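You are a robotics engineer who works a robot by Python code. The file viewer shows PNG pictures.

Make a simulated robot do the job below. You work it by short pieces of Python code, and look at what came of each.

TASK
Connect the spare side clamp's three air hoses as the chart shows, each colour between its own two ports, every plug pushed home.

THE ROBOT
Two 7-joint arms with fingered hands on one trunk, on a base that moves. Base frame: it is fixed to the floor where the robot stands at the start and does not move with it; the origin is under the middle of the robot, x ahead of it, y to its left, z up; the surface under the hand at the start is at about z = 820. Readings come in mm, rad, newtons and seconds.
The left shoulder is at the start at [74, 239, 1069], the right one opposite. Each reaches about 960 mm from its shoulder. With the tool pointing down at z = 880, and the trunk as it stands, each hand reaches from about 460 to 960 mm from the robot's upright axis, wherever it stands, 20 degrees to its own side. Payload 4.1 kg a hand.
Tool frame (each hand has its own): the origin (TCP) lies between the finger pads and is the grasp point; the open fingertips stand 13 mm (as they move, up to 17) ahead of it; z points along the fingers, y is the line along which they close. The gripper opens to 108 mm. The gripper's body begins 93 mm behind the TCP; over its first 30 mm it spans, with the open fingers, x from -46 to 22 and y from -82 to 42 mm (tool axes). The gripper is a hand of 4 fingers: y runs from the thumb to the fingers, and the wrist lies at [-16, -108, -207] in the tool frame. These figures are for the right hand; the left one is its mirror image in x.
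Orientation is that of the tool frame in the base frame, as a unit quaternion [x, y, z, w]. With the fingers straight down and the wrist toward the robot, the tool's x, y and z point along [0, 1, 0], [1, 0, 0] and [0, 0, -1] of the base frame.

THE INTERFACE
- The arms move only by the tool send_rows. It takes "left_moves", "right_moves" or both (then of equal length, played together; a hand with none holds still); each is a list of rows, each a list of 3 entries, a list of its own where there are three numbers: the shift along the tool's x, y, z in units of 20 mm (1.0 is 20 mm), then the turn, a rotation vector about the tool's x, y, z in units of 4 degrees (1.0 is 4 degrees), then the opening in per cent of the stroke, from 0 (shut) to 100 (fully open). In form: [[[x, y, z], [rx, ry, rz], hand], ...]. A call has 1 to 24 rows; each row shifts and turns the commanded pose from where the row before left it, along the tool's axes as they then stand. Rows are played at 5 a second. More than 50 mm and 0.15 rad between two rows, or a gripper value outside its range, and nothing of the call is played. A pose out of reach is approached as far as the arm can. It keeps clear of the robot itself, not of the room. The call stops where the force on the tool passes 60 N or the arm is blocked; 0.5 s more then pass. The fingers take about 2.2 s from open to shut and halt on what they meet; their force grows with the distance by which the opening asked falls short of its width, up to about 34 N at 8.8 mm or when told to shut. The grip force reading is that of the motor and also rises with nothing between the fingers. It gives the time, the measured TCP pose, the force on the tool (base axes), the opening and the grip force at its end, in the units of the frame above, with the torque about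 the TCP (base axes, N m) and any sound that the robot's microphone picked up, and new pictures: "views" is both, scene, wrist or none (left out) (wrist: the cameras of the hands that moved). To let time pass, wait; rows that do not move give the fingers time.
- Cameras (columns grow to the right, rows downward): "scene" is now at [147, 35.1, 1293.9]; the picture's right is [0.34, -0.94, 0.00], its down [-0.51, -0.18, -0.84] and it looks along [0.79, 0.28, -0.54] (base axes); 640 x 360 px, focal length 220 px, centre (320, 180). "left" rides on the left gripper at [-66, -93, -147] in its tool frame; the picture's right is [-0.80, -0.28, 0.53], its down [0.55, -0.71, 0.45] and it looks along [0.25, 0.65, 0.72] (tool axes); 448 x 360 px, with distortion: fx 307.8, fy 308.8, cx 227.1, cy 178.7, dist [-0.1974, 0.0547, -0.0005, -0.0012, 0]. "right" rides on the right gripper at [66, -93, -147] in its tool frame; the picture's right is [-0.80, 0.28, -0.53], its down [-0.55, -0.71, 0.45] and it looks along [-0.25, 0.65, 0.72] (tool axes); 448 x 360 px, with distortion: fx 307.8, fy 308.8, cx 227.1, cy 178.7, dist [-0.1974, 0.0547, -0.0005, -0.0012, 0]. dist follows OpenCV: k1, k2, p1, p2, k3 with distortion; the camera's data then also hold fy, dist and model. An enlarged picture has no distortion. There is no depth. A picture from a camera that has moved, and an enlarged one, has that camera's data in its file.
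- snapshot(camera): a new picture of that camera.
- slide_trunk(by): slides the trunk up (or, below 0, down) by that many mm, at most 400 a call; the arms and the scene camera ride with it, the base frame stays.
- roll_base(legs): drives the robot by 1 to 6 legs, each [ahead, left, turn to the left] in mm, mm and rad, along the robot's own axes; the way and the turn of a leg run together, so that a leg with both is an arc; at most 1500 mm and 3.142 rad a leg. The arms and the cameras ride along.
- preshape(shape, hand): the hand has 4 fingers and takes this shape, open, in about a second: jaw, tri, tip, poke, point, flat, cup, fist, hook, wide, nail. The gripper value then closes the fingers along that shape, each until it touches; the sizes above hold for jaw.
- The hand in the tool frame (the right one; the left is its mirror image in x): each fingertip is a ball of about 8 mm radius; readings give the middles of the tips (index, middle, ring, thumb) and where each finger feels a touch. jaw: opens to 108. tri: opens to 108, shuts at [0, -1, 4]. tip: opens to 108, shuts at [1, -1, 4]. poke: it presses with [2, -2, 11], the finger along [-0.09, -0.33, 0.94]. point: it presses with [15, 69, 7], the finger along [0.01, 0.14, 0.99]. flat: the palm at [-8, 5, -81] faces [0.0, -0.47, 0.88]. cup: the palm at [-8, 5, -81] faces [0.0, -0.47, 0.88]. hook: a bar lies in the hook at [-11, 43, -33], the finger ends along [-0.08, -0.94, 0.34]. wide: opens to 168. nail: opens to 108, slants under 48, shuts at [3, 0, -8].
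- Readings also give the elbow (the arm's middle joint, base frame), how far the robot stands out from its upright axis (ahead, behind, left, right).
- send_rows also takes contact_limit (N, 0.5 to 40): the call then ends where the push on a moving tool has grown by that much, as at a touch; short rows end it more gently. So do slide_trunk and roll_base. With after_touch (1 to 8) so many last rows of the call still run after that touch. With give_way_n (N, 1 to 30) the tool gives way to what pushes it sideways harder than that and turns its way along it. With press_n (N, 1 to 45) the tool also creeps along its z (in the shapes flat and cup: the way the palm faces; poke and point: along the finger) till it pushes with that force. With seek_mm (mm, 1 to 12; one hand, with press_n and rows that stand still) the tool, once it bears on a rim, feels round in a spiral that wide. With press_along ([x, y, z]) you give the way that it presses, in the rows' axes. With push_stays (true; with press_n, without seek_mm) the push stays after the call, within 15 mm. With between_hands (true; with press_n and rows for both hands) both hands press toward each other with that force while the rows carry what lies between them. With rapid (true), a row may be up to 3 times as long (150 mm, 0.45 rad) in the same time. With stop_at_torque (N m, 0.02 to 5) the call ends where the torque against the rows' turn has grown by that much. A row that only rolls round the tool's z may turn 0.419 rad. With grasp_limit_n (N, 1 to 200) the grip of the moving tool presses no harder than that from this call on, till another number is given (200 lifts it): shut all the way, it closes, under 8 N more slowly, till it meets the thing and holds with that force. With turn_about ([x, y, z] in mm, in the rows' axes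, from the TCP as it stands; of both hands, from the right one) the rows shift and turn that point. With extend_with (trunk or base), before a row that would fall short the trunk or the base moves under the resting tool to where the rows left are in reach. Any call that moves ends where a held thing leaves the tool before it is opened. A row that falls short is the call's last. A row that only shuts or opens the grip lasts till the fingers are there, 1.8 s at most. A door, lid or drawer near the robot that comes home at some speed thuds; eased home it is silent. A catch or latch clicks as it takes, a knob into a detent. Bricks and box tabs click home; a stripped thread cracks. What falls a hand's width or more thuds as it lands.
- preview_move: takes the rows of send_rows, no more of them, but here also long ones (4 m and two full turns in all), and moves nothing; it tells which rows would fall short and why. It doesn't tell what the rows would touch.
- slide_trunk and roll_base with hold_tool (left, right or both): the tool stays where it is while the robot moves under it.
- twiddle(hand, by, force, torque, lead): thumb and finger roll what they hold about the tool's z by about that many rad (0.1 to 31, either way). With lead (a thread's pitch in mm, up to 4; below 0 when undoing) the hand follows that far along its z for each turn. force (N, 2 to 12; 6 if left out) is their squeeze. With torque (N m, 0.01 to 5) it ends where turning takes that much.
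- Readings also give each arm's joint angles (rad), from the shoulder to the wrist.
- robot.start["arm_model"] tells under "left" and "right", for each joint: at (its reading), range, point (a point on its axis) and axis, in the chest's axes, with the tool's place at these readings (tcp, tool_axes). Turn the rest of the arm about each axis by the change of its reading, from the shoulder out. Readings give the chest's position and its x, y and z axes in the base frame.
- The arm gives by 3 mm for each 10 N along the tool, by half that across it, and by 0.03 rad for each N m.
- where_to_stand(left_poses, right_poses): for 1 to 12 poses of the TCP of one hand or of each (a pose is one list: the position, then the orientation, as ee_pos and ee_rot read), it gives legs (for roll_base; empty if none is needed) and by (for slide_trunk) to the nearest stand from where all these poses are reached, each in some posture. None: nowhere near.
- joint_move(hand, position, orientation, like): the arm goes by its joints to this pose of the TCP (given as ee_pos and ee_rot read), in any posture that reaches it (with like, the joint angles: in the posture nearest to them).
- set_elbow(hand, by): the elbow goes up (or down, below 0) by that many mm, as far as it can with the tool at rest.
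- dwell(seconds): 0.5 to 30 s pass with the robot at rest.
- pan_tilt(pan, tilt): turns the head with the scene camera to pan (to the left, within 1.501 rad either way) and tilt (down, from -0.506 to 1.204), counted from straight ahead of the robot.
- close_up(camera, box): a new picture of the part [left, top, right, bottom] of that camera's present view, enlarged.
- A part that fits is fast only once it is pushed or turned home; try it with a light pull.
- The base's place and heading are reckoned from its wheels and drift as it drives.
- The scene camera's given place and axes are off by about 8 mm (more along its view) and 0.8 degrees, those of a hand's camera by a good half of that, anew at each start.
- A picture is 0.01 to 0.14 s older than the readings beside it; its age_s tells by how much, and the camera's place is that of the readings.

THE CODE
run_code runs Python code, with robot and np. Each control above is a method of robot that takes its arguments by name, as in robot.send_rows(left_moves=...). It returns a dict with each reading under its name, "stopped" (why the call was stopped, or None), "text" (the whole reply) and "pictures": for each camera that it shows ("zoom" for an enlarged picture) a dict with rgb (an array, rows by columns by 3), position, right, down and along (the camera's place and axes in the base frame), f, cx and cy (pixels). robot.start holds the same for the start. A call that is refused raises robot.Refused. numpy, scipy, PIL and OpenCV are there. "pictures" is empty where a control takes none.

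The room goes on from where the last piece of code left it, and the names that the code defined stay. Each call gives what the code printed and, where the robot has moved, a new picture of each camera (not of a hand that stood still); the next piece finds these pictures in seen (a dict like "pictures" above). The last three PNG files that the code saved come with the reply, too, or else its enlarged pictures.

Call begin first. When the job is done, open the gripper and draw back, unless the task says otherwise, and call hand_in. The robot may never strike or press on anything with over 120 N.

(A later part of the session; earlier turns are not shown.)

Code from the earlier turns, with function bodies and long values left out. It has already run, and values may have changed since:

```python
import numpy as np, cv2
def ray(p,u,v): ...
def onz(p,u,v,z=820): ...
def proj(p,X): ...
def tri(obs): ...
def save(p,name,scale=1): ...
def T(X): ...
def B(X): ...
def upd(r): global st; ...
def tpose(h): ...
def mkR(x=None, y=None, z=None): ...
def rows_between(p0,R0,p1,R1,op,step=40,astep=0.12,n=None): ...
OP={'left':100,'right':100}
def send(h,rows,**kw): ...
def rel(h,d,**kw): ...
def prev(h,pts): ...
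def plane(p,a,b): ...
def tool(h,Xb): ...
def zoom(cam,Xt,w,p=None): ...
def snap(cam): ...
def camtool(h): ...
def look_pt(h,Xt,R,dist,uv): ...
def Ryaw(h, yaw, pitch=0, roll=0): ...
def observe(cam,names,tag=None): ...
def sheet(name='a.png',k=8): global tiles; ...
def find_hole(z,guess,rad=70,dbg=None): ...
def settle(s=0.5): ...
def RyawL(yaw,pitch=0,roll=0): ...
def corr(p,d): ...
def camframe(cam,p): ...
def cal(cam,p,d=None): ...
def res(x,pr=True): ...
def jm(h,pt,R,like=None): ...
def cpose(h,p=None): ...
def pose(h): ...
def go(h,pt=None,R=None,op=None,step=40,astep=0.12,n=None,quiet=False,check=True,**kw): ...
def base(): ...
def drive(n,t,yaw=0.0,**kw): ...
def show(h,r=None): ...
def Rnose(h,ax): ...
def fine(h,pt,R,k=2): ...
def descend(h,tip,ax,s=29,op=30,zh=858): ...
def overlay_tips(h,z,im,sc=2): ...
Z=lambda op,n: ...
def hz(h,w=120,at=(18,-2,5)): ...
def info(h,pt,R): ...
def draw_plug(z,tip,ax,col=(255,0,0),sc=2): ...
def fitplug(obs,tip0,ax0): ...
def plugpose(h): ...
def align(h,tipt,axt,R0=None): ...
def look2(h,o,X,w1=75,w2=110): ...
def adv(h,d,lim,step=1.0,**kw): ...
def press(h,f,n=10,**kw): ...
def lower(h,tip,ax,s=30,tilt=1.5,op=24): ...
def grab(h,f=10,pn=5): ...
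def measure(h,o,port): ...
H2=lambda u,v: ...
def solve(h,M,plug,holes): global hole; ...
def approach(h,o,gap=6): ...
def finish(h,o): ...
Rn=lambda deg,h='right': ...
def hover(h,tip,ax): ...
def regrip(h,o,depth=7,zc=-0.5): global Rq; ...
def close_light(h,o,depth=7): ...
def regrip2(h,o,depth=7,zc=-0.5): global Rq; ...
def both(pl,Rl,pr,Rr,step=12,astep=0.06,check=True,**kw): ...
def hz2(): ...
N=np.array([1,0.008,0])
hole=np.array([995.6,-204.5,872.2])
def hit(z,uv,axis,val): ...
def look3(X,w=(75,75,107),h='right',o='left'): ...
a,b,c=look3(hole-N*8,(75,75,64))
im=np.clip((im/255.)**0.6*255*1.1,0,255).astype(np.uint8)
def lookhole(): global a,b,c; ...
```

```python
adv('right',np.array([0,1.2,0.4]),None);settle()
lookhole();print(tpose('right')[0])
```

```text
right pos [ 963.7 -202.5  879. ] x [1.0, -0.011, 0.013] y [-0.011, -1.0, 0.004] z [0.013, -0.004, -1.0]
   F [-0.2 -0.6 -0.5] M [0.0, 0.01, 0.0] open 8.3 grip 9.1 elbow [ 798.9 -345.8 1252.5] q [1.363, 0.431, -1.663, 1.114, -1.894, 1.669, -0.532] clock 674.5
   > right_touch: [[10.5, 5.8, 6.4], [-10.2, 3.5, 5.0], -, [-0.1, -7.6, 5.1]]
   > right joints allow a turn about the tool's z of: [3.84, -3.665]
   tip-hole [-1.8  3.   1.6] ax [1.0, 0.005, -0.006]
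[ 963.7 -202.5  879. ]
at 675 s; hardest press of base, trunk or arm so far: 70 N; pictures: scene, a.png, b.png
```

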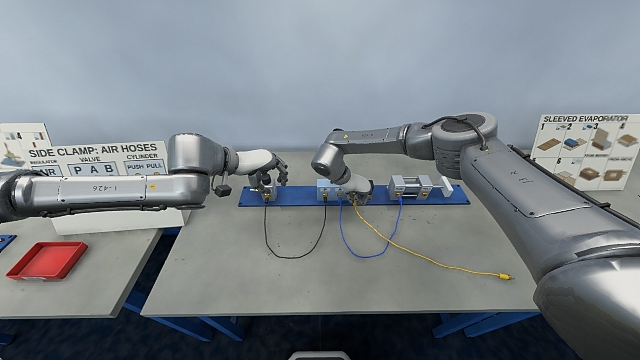

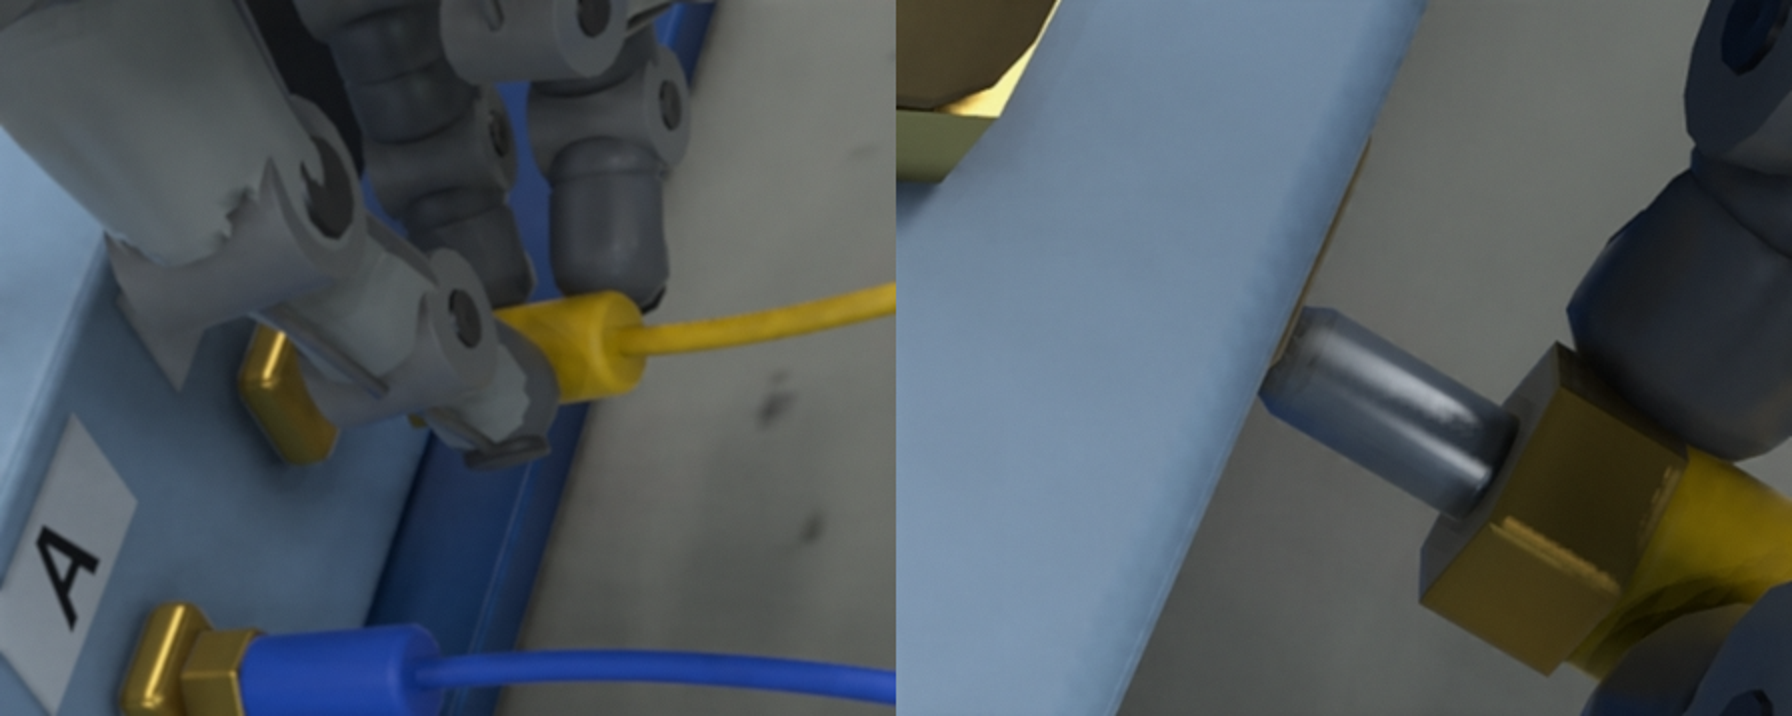

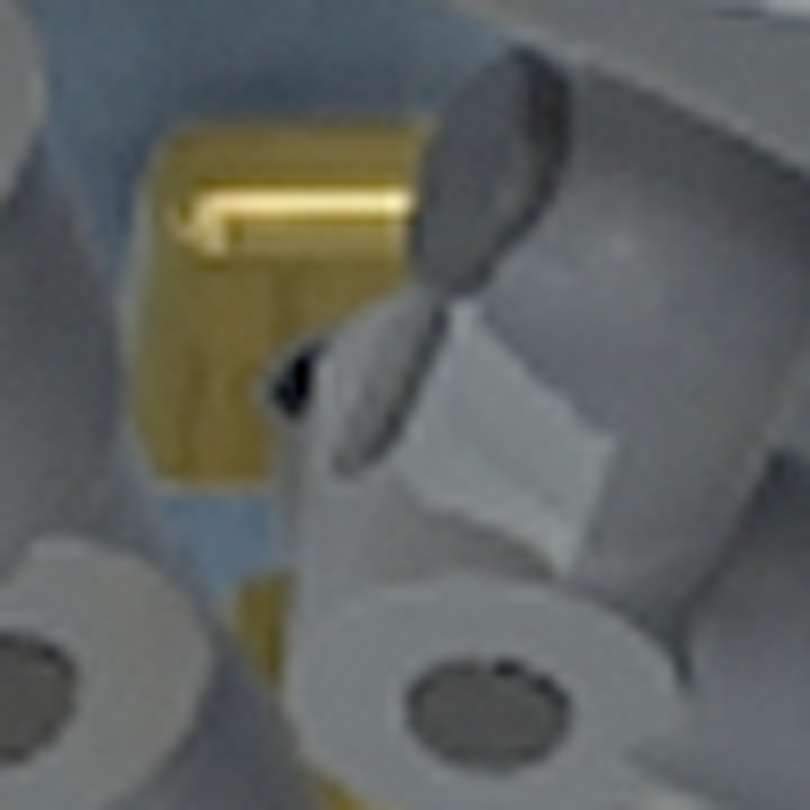

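```python
print('left rear',hit(a,H2(623,342),2,872),'right tip',hit(b,H2(1285-896,350),2,872),'port R/L',hit(b,H2(1368-896,145),2,880),hit(b,H2(1272-896,368),2,880))
adv('right',N*10,4)
lookhole();print(tpose('right')[0])
```

```text
left rear [ 951.7 -203.4  872. ] right tip [ 993.8 -201.3  872. ] port R/L [ 996.2 -209.5  880. ] [ 995.9 -195.3  880. ]
right pos [ 968.9 -201.2  879.5] x [1.0, -0.011, 0.016] y [-0.011, -1.0, 0.004] z [0.016, -0.004, -1.0]
   F [-1.1 -0.3  0.8] M [-0.01, -0.02, 0.01] open 8.4 grip 9.0 elbow [ 799.8 -343.7 1250.4] q [1.365, 0.428, -1.663, 1.101, -1.894, 1.667, -0.539] clock 676.7
   STOPPED stopped in row 6 (right hand): the force on the tool changed by as much as was asked; the commanded pose now l
   > right_touch: [[10.4, 4.7, 6.4], [-8.8, 4.6, 5.0], -, [0.0, -6.1, 4.0]]
   > right joints allow a turn about the tool's z of: [3.84, -3.665]
   tip-hole [3.4 4.3 2.2] ax [1.0, 0.005, -0.003]
[ 968.9 -201.2  879.5]
at 677 s; hardest press of base, trunk or arm so far: 70 N; pictures: scene, a.png, b.png
```

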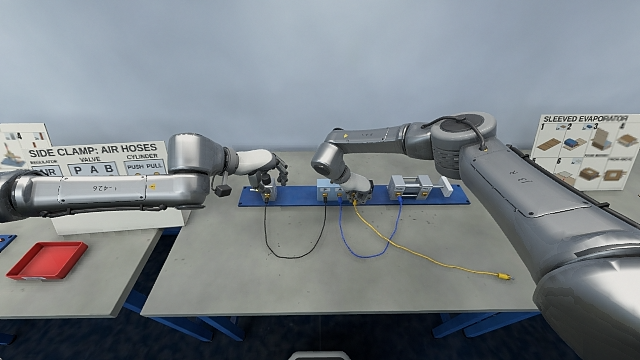

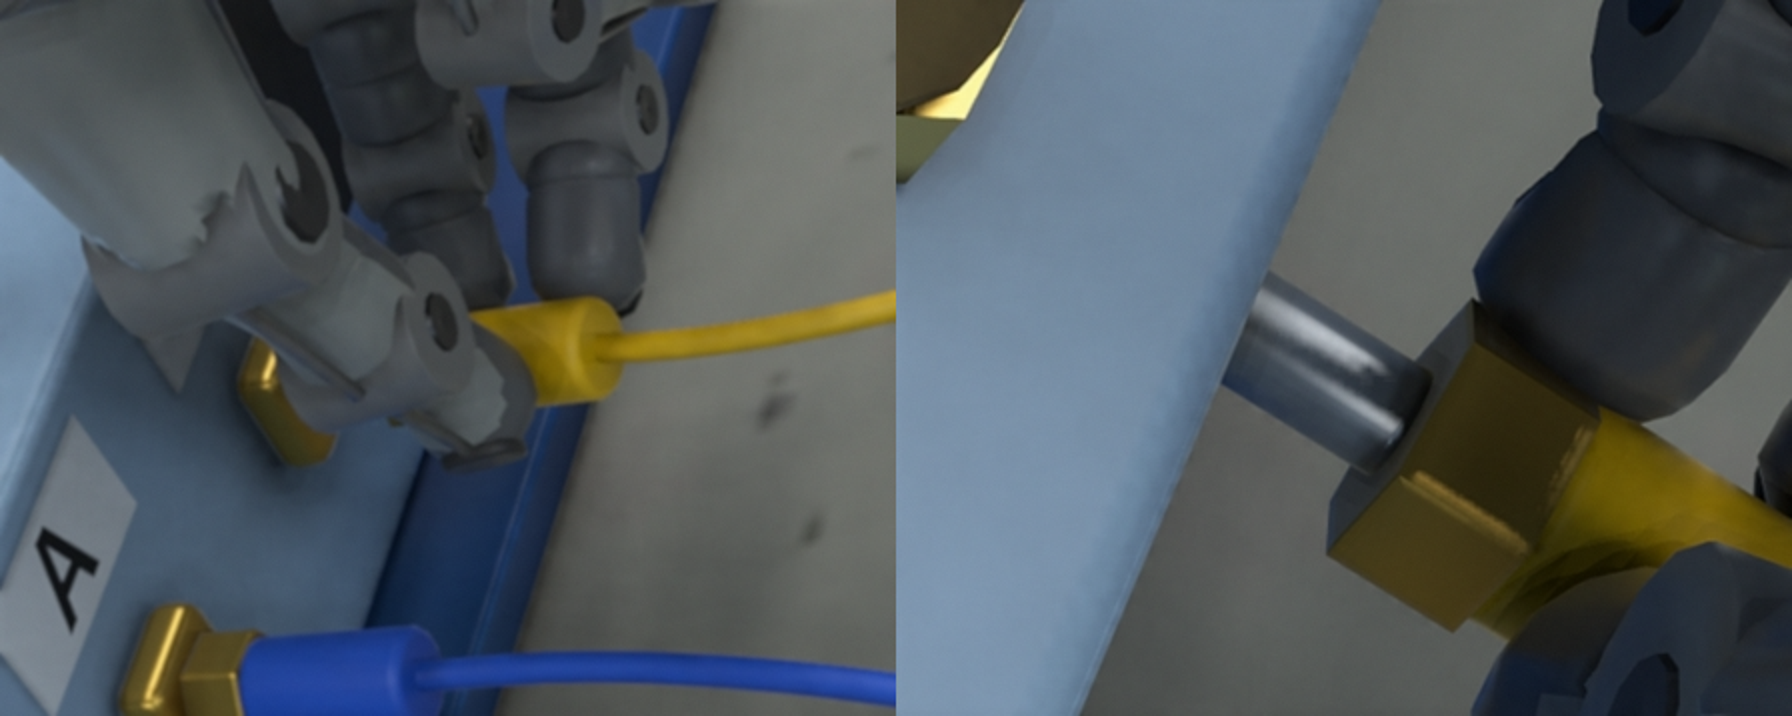

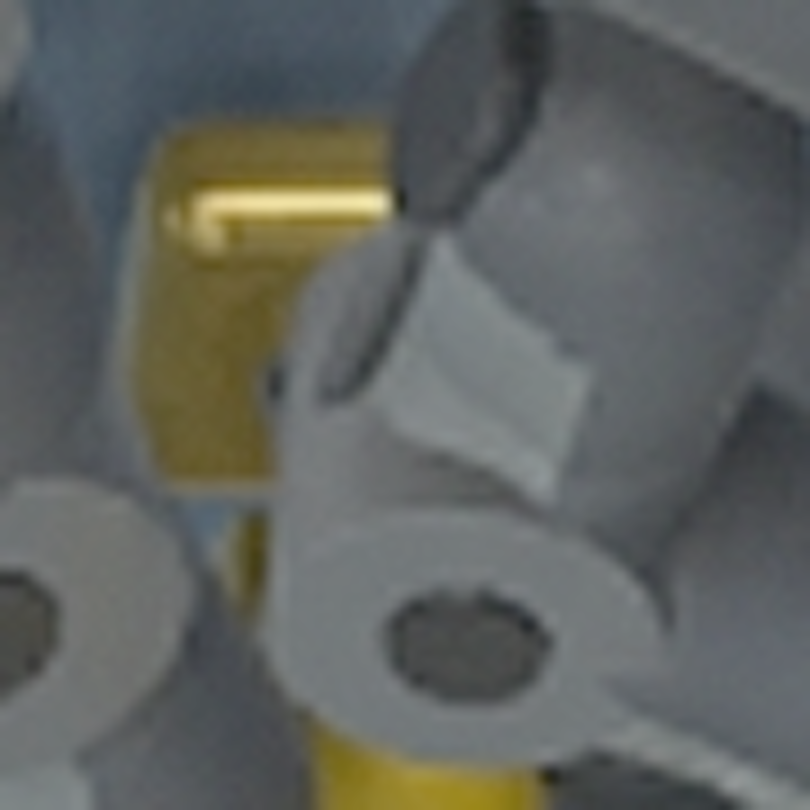

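```python
print('left rear',hit(a,H2(597,347),2,872))
adv('right',N*7,7)
a,b,c=look3(hole-N*8,(75,75,64));print(tpose('right')[0])
```

```text
left rear [ 955.1 -203.6  872. ]
right pos [ 972.4 -203.4  880. ] x [1.0, -0.012, 0.013] y [-0.012, -1.0, 0.005] z [0.013, -0.005, -1.0]
   F [-4.6 -0.2  2. ] M [-0.01, 0.03, -0.04] open 6.8 grip 4.9 elbow [ 800.  -340.8 1250.4] q [1.365, 0.419, -1.663, 1.066, -1.894, 1.662, -0.565] clock 678.8
   > right_touch: [[10.0, 5.2, 5.6], [-9.3, 2.8, 8.4], -, [0.8, -5.6, 7.2]]
   > right joints allow a turn about the tool's z of: [3.84, -3.665]
   tip-hole [7.  2.1 2.5] ax [1.0, 0.003, -0.007]
[ 972.4 -203.4  880. ]
at 679 s; hardest press of base, trunk or arm so far: 70 N; pictures: scene, right, a.png, b.png
```

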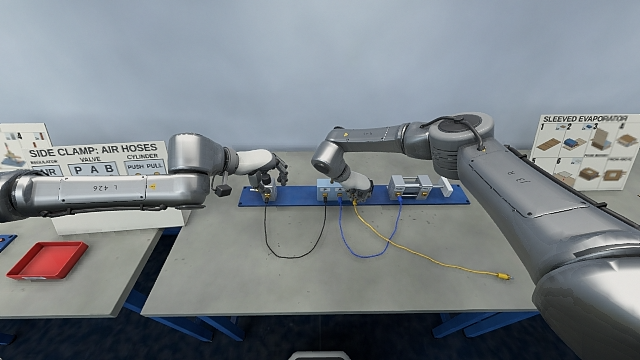

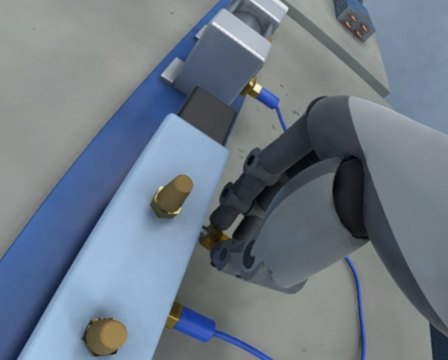

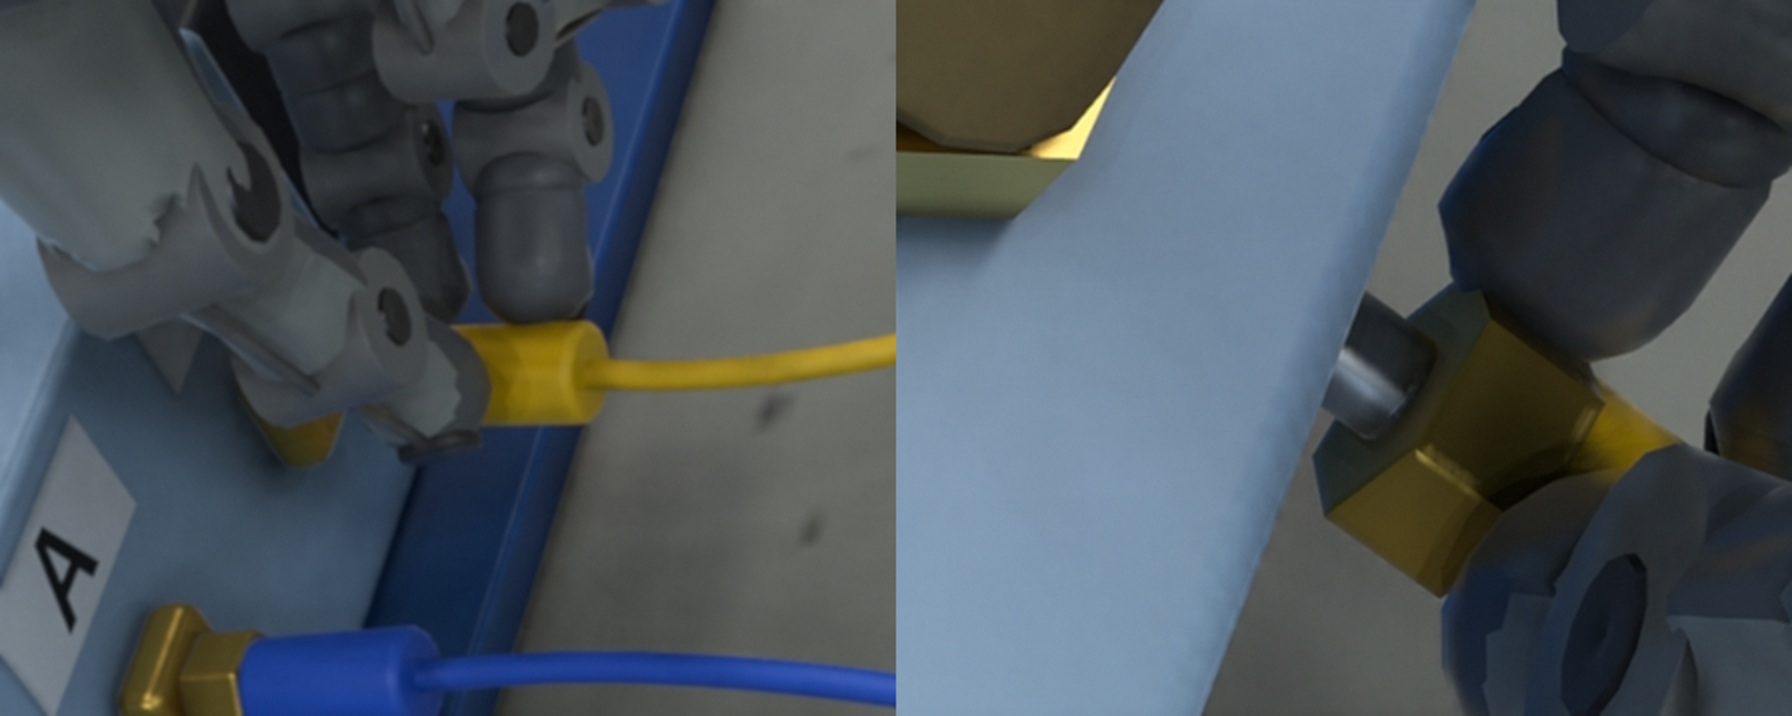

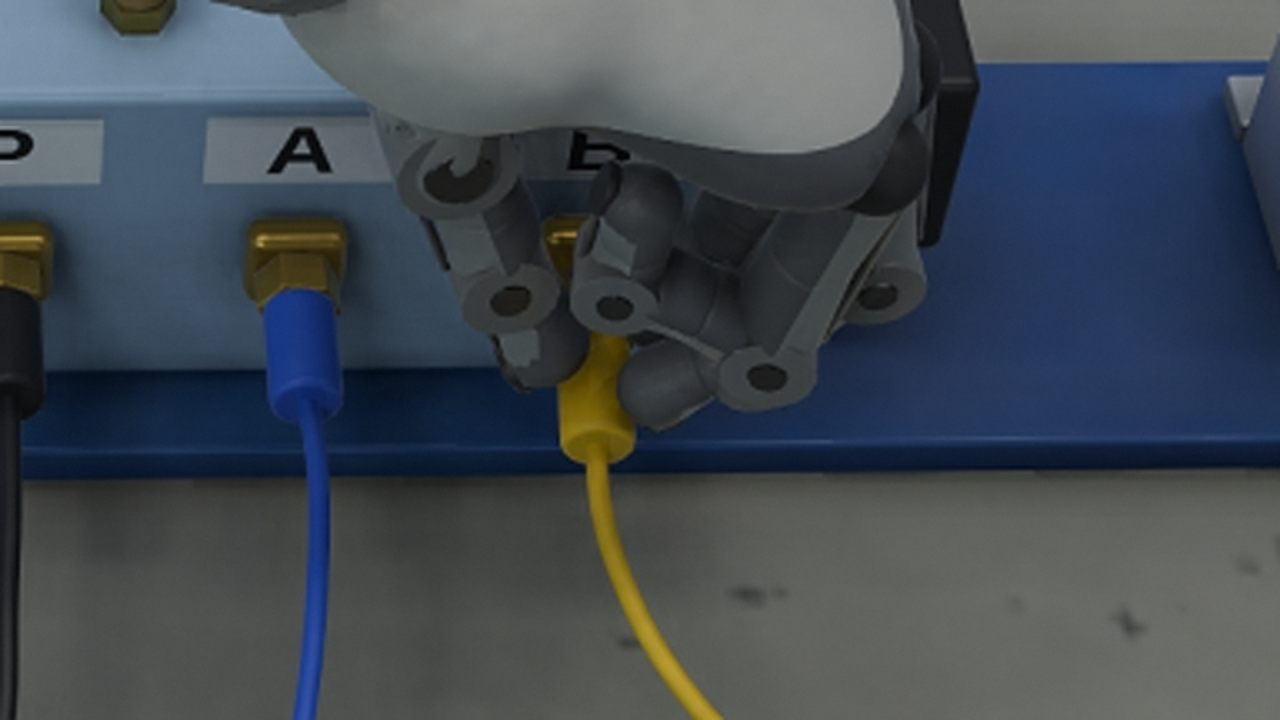

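```python
X,e=tri([(a,*H2(588,375)),(c,*H2(597,447))]);print('rear',T(X),e)
X,e=tri([(a,*H2(418,675)),(c,*H2(308,403))]);print('A rear',T(X),e)
print('right base',[hit(b,H2(1400-896,385),2,z) for z in (870,872)])
```

```text
rear [ 956.7 -201.   870.1] [0.2 0.2]
A rear [ 963.7 -148.7  874.1] [0.1 0.1]
right base [array([ 986.2, -204.2,  870. ]), array([ 986.9, -203. ,  872. ])]
at 679 s; hardest press of base, trunk or arm so far: 70 N; pictures: none, as the robot has not moved
```

```python
r=send('right',Z(20,2));OP['right']=20;r=settle();show('right',r)
a,b,c=look3(hole-N*8,(75,75,64))
```

```text
right pos [ 972.7 -203.3  880.1] x [1.0, -0.011, 0.014] y [-0.011, -1.0, 0.005] z [0.014, -0.005, -1.0]
   F [0.5 0.7 0.2] M [0.0, 0.0, -0.01] open 20.6 grip 0.0 elbow [ 799.9 -345.2 1248.8] q [1.367, 0.421, -1.663, 1.072, -1.894, 1.662, -0.562] clock 681.1
   > right_mean force: [0.03, -0.13, 0.2]
at 681 s; hardest press of base, trunk or arm so far: 70 N; pictures: scene, right, a.png, b.png
```

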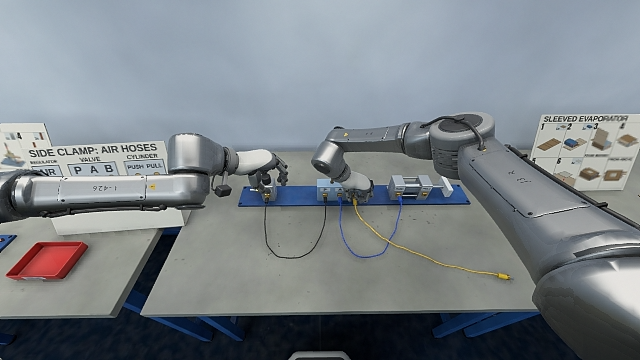

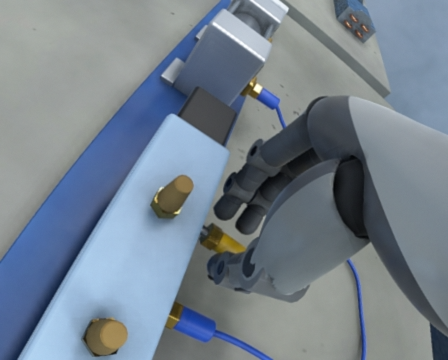

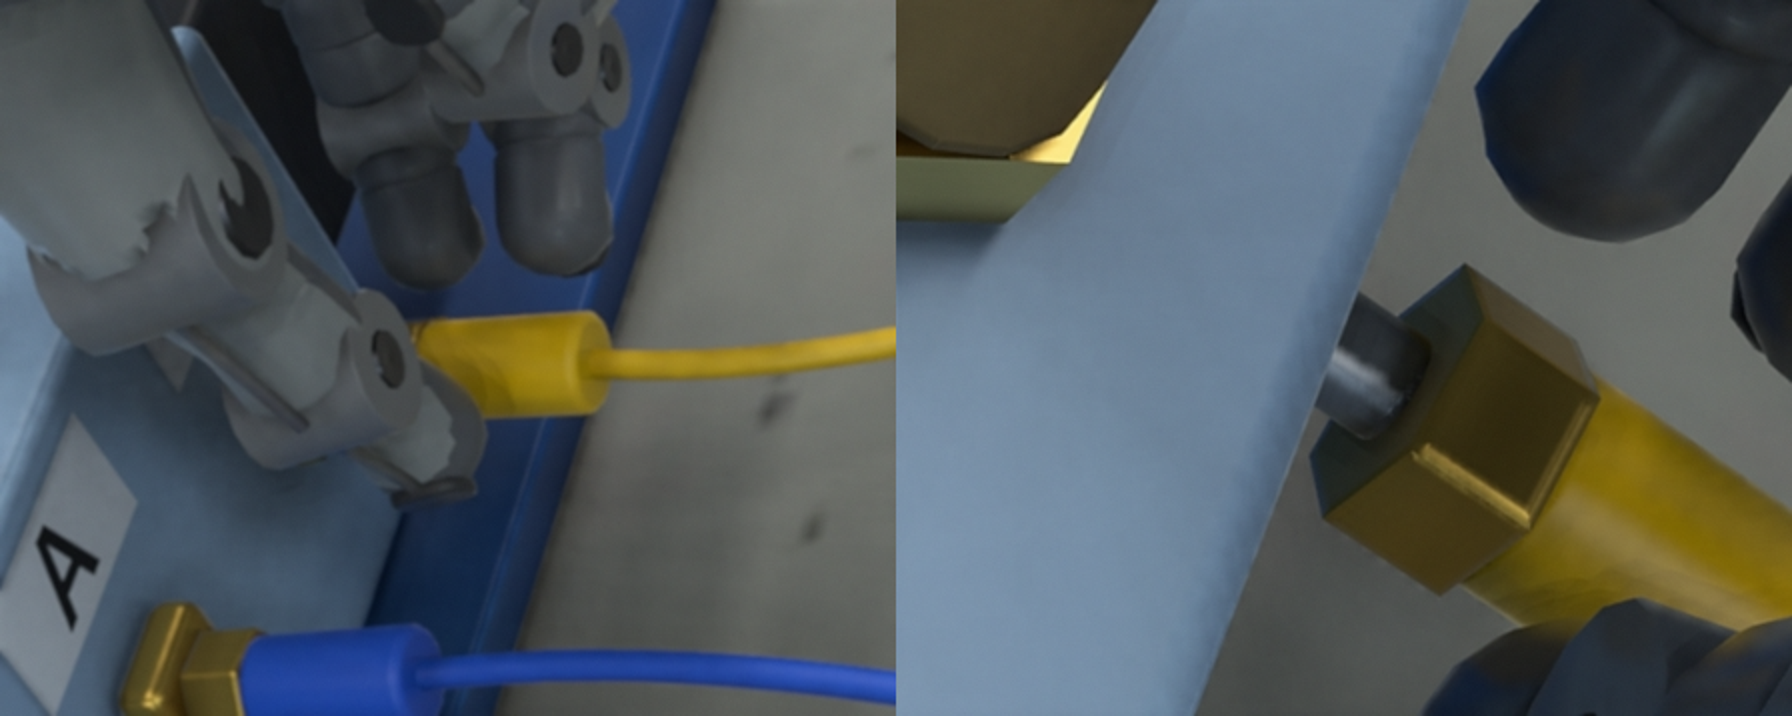

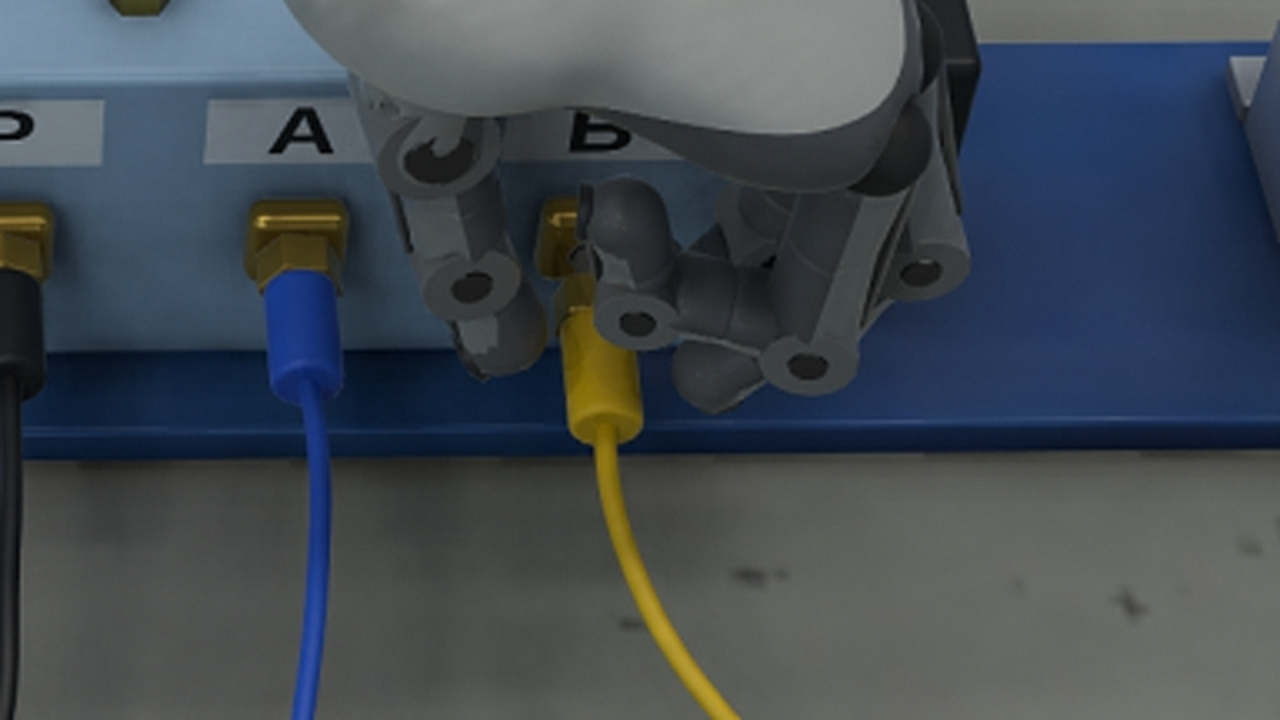

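```python
hole=np.array([995.4,-203.3,872.6])
a,b=regrip2('right','left',5.5,zc=-1.0)
```

```text
err [ 1.4  1.1 -1.6]
right pos [ 972.  -203.9  871.1] x [1.0, -0.011, 0.003] y [-0.011, -1.0, -0.002] z [0.003, 0.002, -1.0]
   F [-0.1  0.1  0.1] M [0.03, -0.0, 0.0] open 20.6 grip 0.1 elbow [ 795.7 -341.4 1243.8] q [1.353, 0.419, -1.663, 1.063, -1.894, 1.651, -0.571] clock 683.7
   > right joints allow a turn about the tool's z of: [3.84, -3.665]
   tip-hole [ 6.7  0.5 -7. ] ax [1.0, 0.004, -0.016]
right pos [ 971.8 -204.   871.3] x [1.0, -0.012, 0.003] y [-0.012, -1.0, -0.002] z [0.003, 0.002, -1.0]
   F [-1.7  0.1  0.4] M [-0.0, 0.02, -0.01] open 7.9 grip 11.9 elbow [ 795.7 -341.4 1243.8] q [1.353, 0.419, -1.663, 1.063, -1.892, 1.651, -0.571] clock 686.0
   > right_mean force: [-0.36, -0.41, 0.1]
   > right_touch: [[10.3, 5.6, 5.0], [-8.5, 6.0, 4.1], -, [0.5, -7.4, 3.2]]
   > right joints allow a turn about the tool's z of: [3.84, -3.665]
[[9.9, 11.9, 5.1], [-9.4, 10.8, 4.1], [-27.2, -5.2, -70.9], [0.1, -14.2, 2.5]]
(array([29.1, -1.1, -1.3]), array([ 1., -0.,  0.]))
at 686 s; hardest press of base, trunk or arm so far: 70 N; pictures: scene, right, a.png
```

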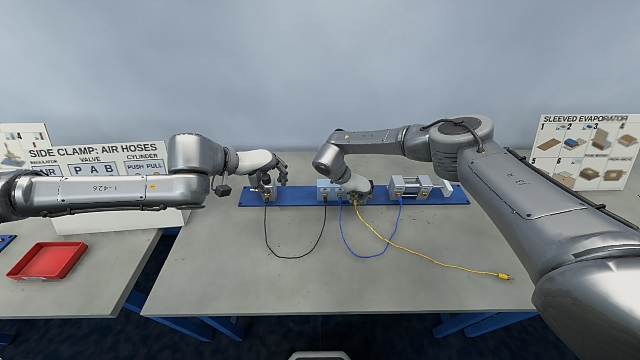

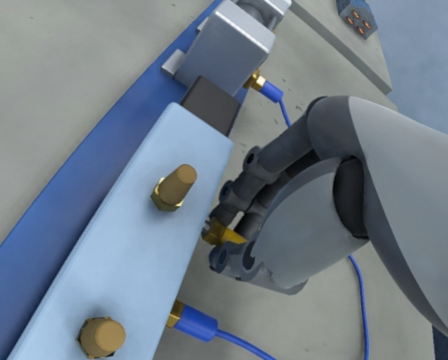

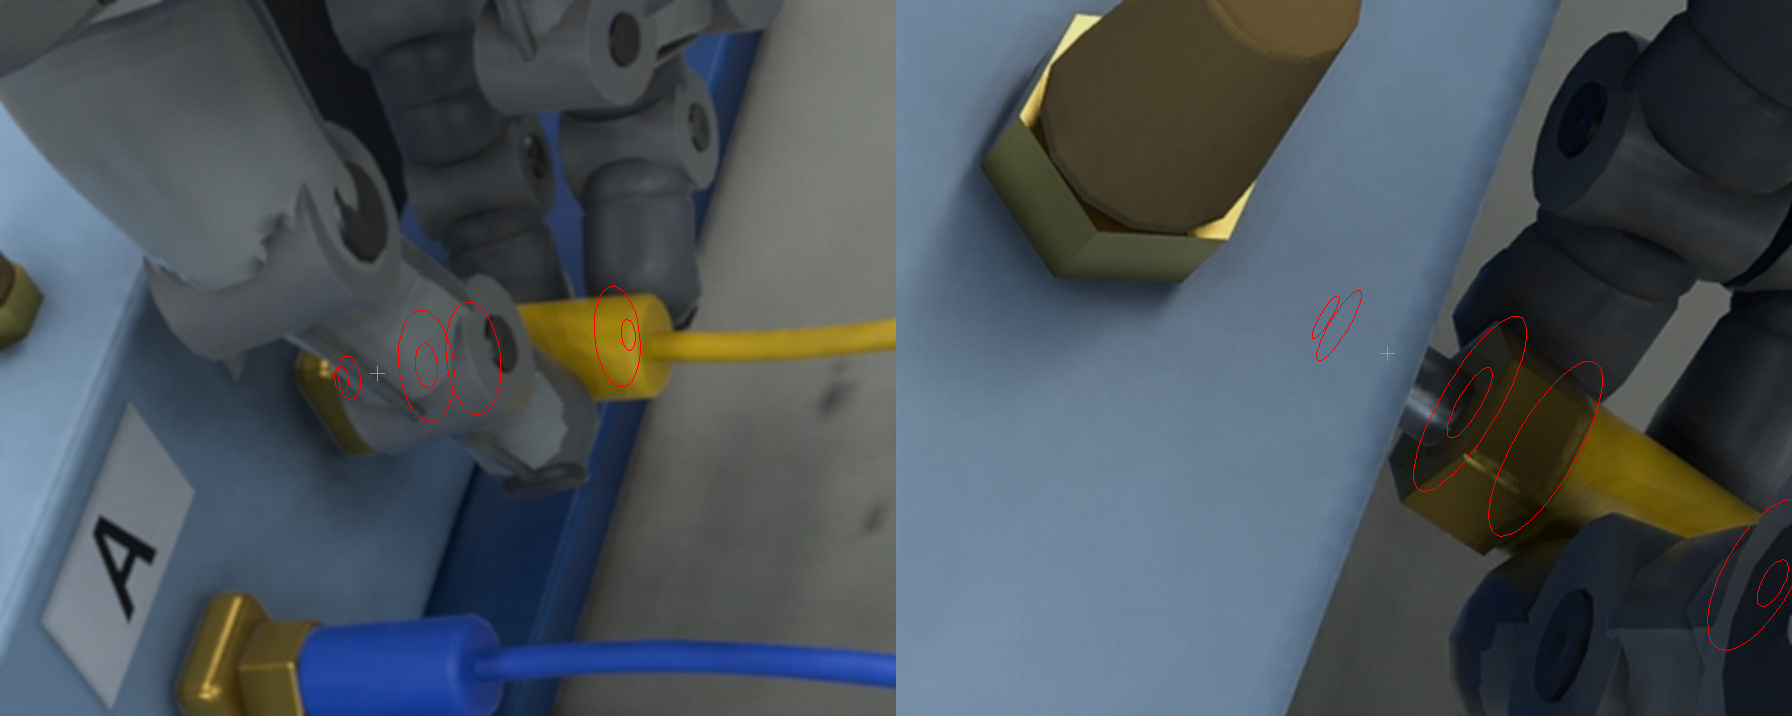

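```python
send('right',Z(18,2));OP['right']=18
adv('right',np.array([-0.8,0,-2.7]),None,step=1.5);settle()
a,b=close_light('right','left',5.5)
```

```text
right pos [ 969.2 -203.9  869.1] x [1.0, -0.012, 0.004] y [-0.012, -1.0, -0.002] z [0.004, 0.002, -1.0]
   F [-0.1  0.3  0. ] M [0.02, 0.01, -0.05] open 18.5 grip 0.1 elbow [ 798.8 -342.6 1241.9] q [1.351, 0.417, -1.665, 1.063, -1.894, 1.649, -0.567] clock 688.3
   > right joints allow a turn about the tool's z of: [3.84, -3.665]
   tip-hole [ 2.9  0.1 -2.1] ax [1.0, 0.008, 0.002]
right pos [ 971.  -202.   868.4] x [1.0, -0.011, 0.003] y [-0.011, -1.0, -0.002] z [0.003, 0.002, -1.0]
   F [-1.   0.1 -0.7] M [-0.01, 0.02, -0.01] open 9.3 grip 12.3 elbow [ 795.1 -342.3 1244.6] q [1.351, 0.415, -1.665, 1.061, -1.894, 1.649, -0.569] clock 691.1
   > right_mean force: [-0.31, -0.21, -0.03]
   > right_touch: [[9.2, 6.8, 2.0], [-9.6, 5.5, 2.8], -, [0.3, -8.3, 0.7]]
   > right joints allow a turn about the tool's z of: [3.84, -3.665]
[[9.2, 11.9, 4.5], [-9.4, 11.0, 3.9], [-26.7, -4.2, -70.7], [-0.2, -12.8, 3.4]]
(array([30. ,  1. , -4.2]), array([ 1., -0.,  0.]))
at 691 s; hardest press of base, trunk or arm so far: 70 N; pictures: scene, a.png
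```

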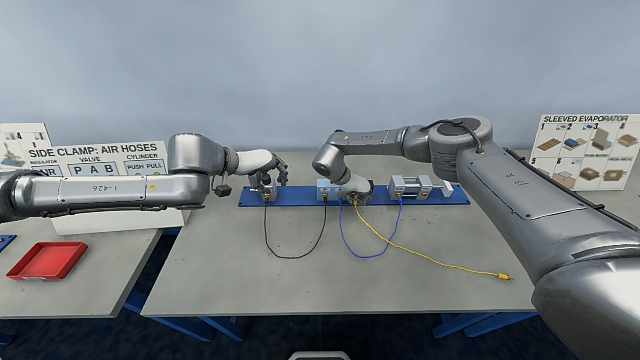

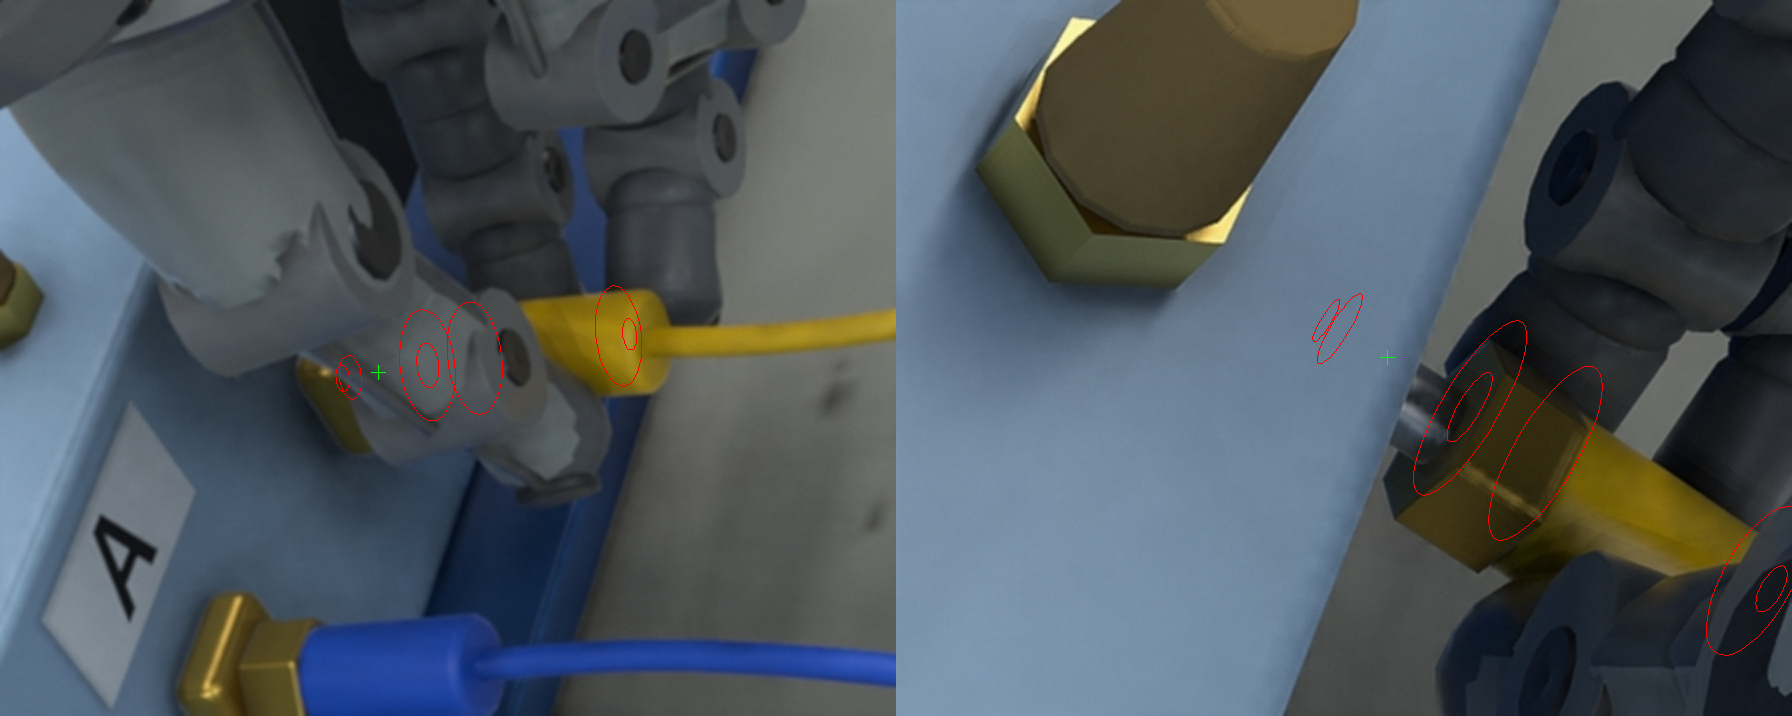

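```python
r=send('right',Z(0,3),grasp_limit_n=25);show('right',r)
adv('right',np.array([0,0,1.2]),None)
r=adv('right',N*15.5,28)
print(r['text'][-600:])
a,b=look2('right','left',hole)
```

```text
right pos [ 970.7 -203.4  869.4] x [1.0, -0.011, 0.001] y [-0.011, -1.0, -0.001] z [0.001, 0.001, -1.0]
   F [-1.9 -0.4 -0.2] M [-0.01, 0.06, 0.01] open 6.9 grip 25.1 elbow [ 795.1 -342.3 1244.6] q [1.349, 0.415, -1.665, 1.059, -1.894, 1.649, -0.569] clock 692.2
   > right_mean force: [-0.51, -0.33, -0.1]
   > right_touch: [[10.3, 6.7, 1.3], [-8.5, 5.8, 1.9], -, [-0.3, -6.9, 0.8]]
   > right joints allow a turn about the tool's z of: [3.84, -3.665]
right pos [ 969.9 -204.3  870.6] x [1.0, -0.011, -0.002] y [-0.011, -1.0, -0.001] z [-0.002, 0.001, -1.0]
   F [-2.6  0.8 -0.3] M [-0.02, 0.1, 0.01] open 7.2 grip 25.6 elbow [ 799.1 -344.2 1243.7] q [1.351, 0.417, -1.665, 1.065, -1.892, 1.651, -0.569] clock 693.9
   > right_touch: [[9.5, 5.7, 0.9], [-8.8, 6.6, 2.0], -, [0.9, -6.4, 0.6]]
   > right joints allow a turn about the tool's z of: [3.84, -3.665]
   tip-hole [ 4.4 -2.3  2.1] ax [1.0, 0.008, -0.005]
right pos [ 980.3 -203.4  869.5] x [1.0, -0.011, -0.007] y [-0.011, -1.0, -0.002] z [-0.007, 0.002, -1.0]
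   F [-19.2  -1.4  -1.2] M [0.02, 0.01, -0.04] open 6.7 grip 24.7 elbow [ 797.3 -334.8 1241.2] q [1.349, 0.393, -1.663, 0.99, -1.89, 1.641, -0.623] clock 697.6
   > right_touch: [[10.0, 5.8, -0.4], [-6.7, 5.8, 0.8], -, [0.9, -6.4, 0.3]]
   > right joints allow a turn about the tool's z of: [1.222, -3.665]
   > heard: snap
   tip-hole [14.8 -1.4  0.8] ax [1.0, 0.008, -0.01]
_touch: [[10.0, 5.8, -0.4], [-6.7, 5.8, 0.8], -, [0.9, -6.4, 0.3]]
right_joint angles: [1.349, 0.393, -1.663, 0.99, -1.89, 1.641, -0.623]
right_elbow: [864.7, -4.8, 1241.2]
right joints allow a turn about the tool's z of: [1.222, -3.665]
trunk travel left (down, up): [-813.0, 127.0]
robot x, y, heading: [334.0, 59.0, 0.4]
stands out: [736.0, 289.0, 620.0, 347.0]
chest position: [336.5, 61.6, 1307.0]
chest axes: [[0.9219, 0.3874, -0.0022], [-0.3874, 0.9219, -0.001], [0.0016, 0.0018, 1.0]]
head pan, tilt: [0.002, 0.798]
heard: snap
hardest press of base, trunk or arm so far: 70 N
stops so far: 1
at 698 s; hardest press of base, trunk or arm so far: 70 N; pictures: scene, right, a.png
```

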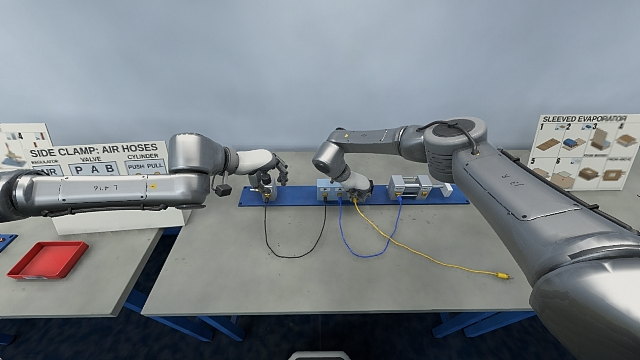

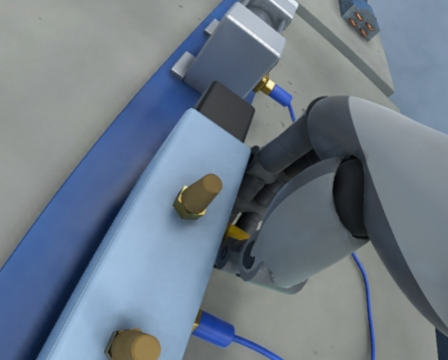

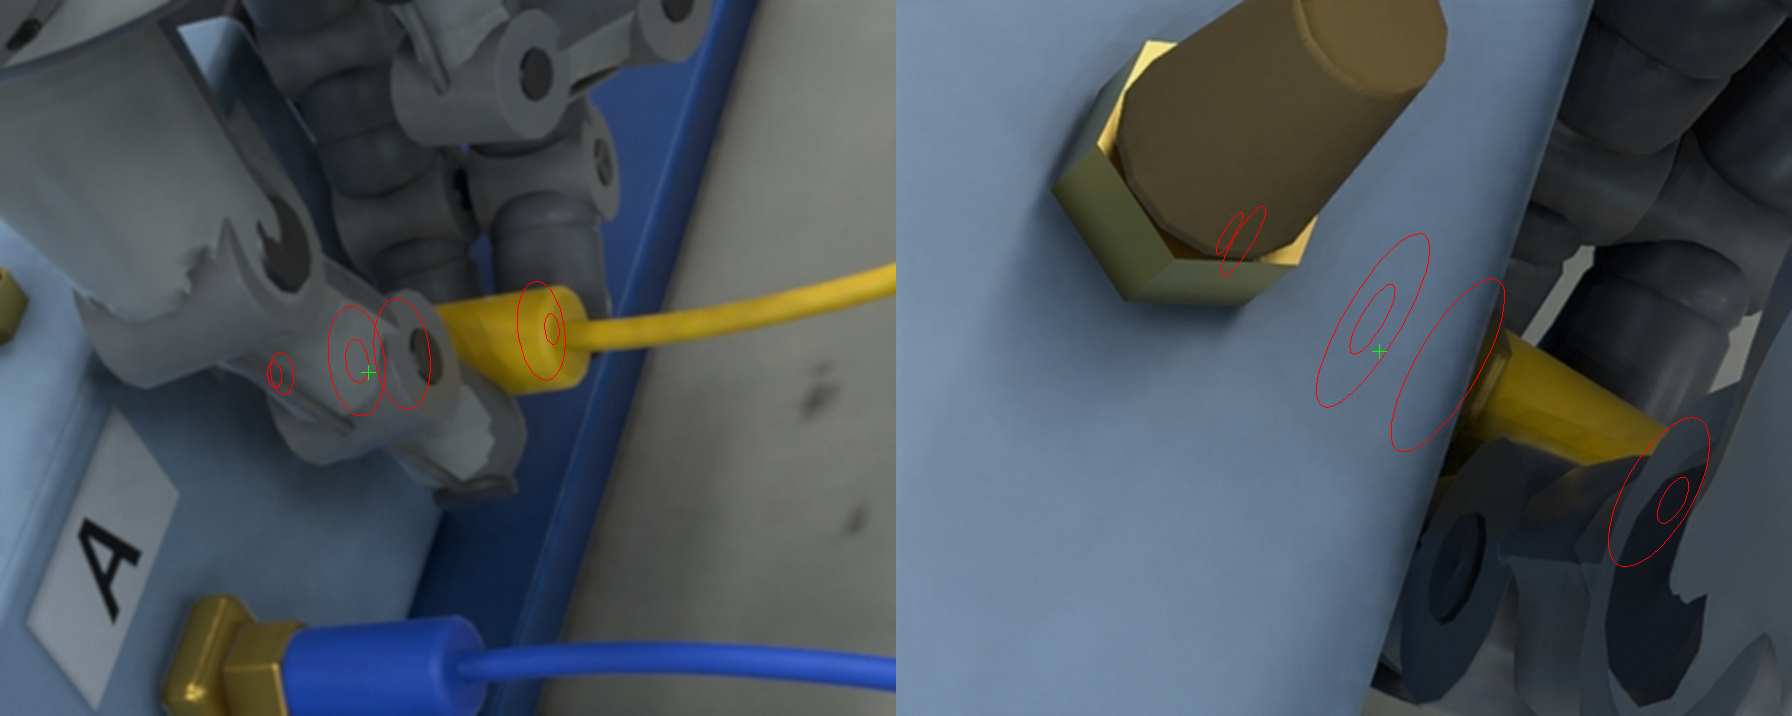

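```python
finish('right','left')
```

```text
right pos [ 981.  -203.5  868.3] x [1.0, -0.01, 0.002] y [-0.01, -1.0, -0.002] z [0.002, 0.002, -1.0]
   F [-3.5  0.5 -3.7] M [0.02, 0.07, 0.03] open 6.8 grip 25.3 elbow [ 801.1 -339.1 1243.3] q [1.353, 0.401, -1.665, 1.016, -1.894, 1.642, -0.6] clock 699.3
   > right_touch: [[9.8, 7.4, 0.0], [-8.2, 5.5, 0.6], -, [1.0, -7.3, -0.3]]
   > right joints allow a turn about the tool's z of: [3.84, -3.665]
   tip-hole [15.5 -1.4 -0.1] ax [1.0, 0.009, -0.001]
right pos [ 980.  -203.5  867.7] x [1.0, -0.01, 0.002] y [-0.01, -1.0, -0.002] z [0.002, 0.002, -1.0]
   F [ 3.5  1.7 -3. ] M [0.03, 0.05, -0.01] open 6.4 grip 25.0 elbow [ 798.7 -337.9 1242.9] q [1.353, 0.407, -1.665, 1.028, -1.894, 1.644, -0.592] clock 700.4
   > right_touch: [[9.7, 7.2, 0.4], [-7.8, 4.8, 0.8], -, [0.6, -7.2, -0.2]]
   > right joints allow a turn about the tool's z of: [3.84, -3.665]
   tip-hole [14.5 -1.4 -0.7] ax [1.0, 0.009, -0.0]
pull [ 3.1  1.  -2.7]
right pos [ 977.1 -204.2  870.4] x [1.0, -0.012, 0.003] y [-0.012, -1.0, -0.002] z [0.003, 0.002, -1.0]
   F [ 9.3  1.8 -4.3] M [0.03, 0.08, 0.0] open 6.4 grip 24.5 elbow [ 802.7 -338.1 1244.7] q [1.354, 0.412, -1.665, 1.042, -1.894, 1.644, -0.581] clock 702.3
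   > right_touch: [[11.4, 6.9, 0.5], [-8.1, 6.5, 1.7], -, [1.1, -7.1, 0.5]]
   > right joints allow a turn about the tool's z of: [3.84, -3.665]
   tip-hole [11.7 -2.2  2.1] ax [1.0, 0.007, 0.0]
pull [ 8.7  2.1 -4. ]
right pos [ 977.5 -204.1  870.2] x [1.0, -0.012, 0.001] y [-0.012, -1.0, -0.002] z [0.001, 0.002, -1.0]
   F [ 2.   0.5 -2.6] M [-0.02, 0.04, 0.0] open 6.5 grip 25.0 elbow [ 799.3 -338.2 1243.7] q [1.353, 0.407, -1.665, 1.03, -1.894, 1.644, -0.59] clock 704.2
   > right_touch: [[11.4, 6.9, 0.5], [-8.2, 6.1, 1.6], -, [1.0, -5.7, -0.1]]
   > right joints allow a turn about the tool's z of: [3.84, -3.665]
   tip-hole [12.  -2.1  1.7] ax [1.0, 0.007, -0.002]
at 710 s; hardest press of base, trunk or arm so far: 70 N; pictures: scene, right, a.png
```

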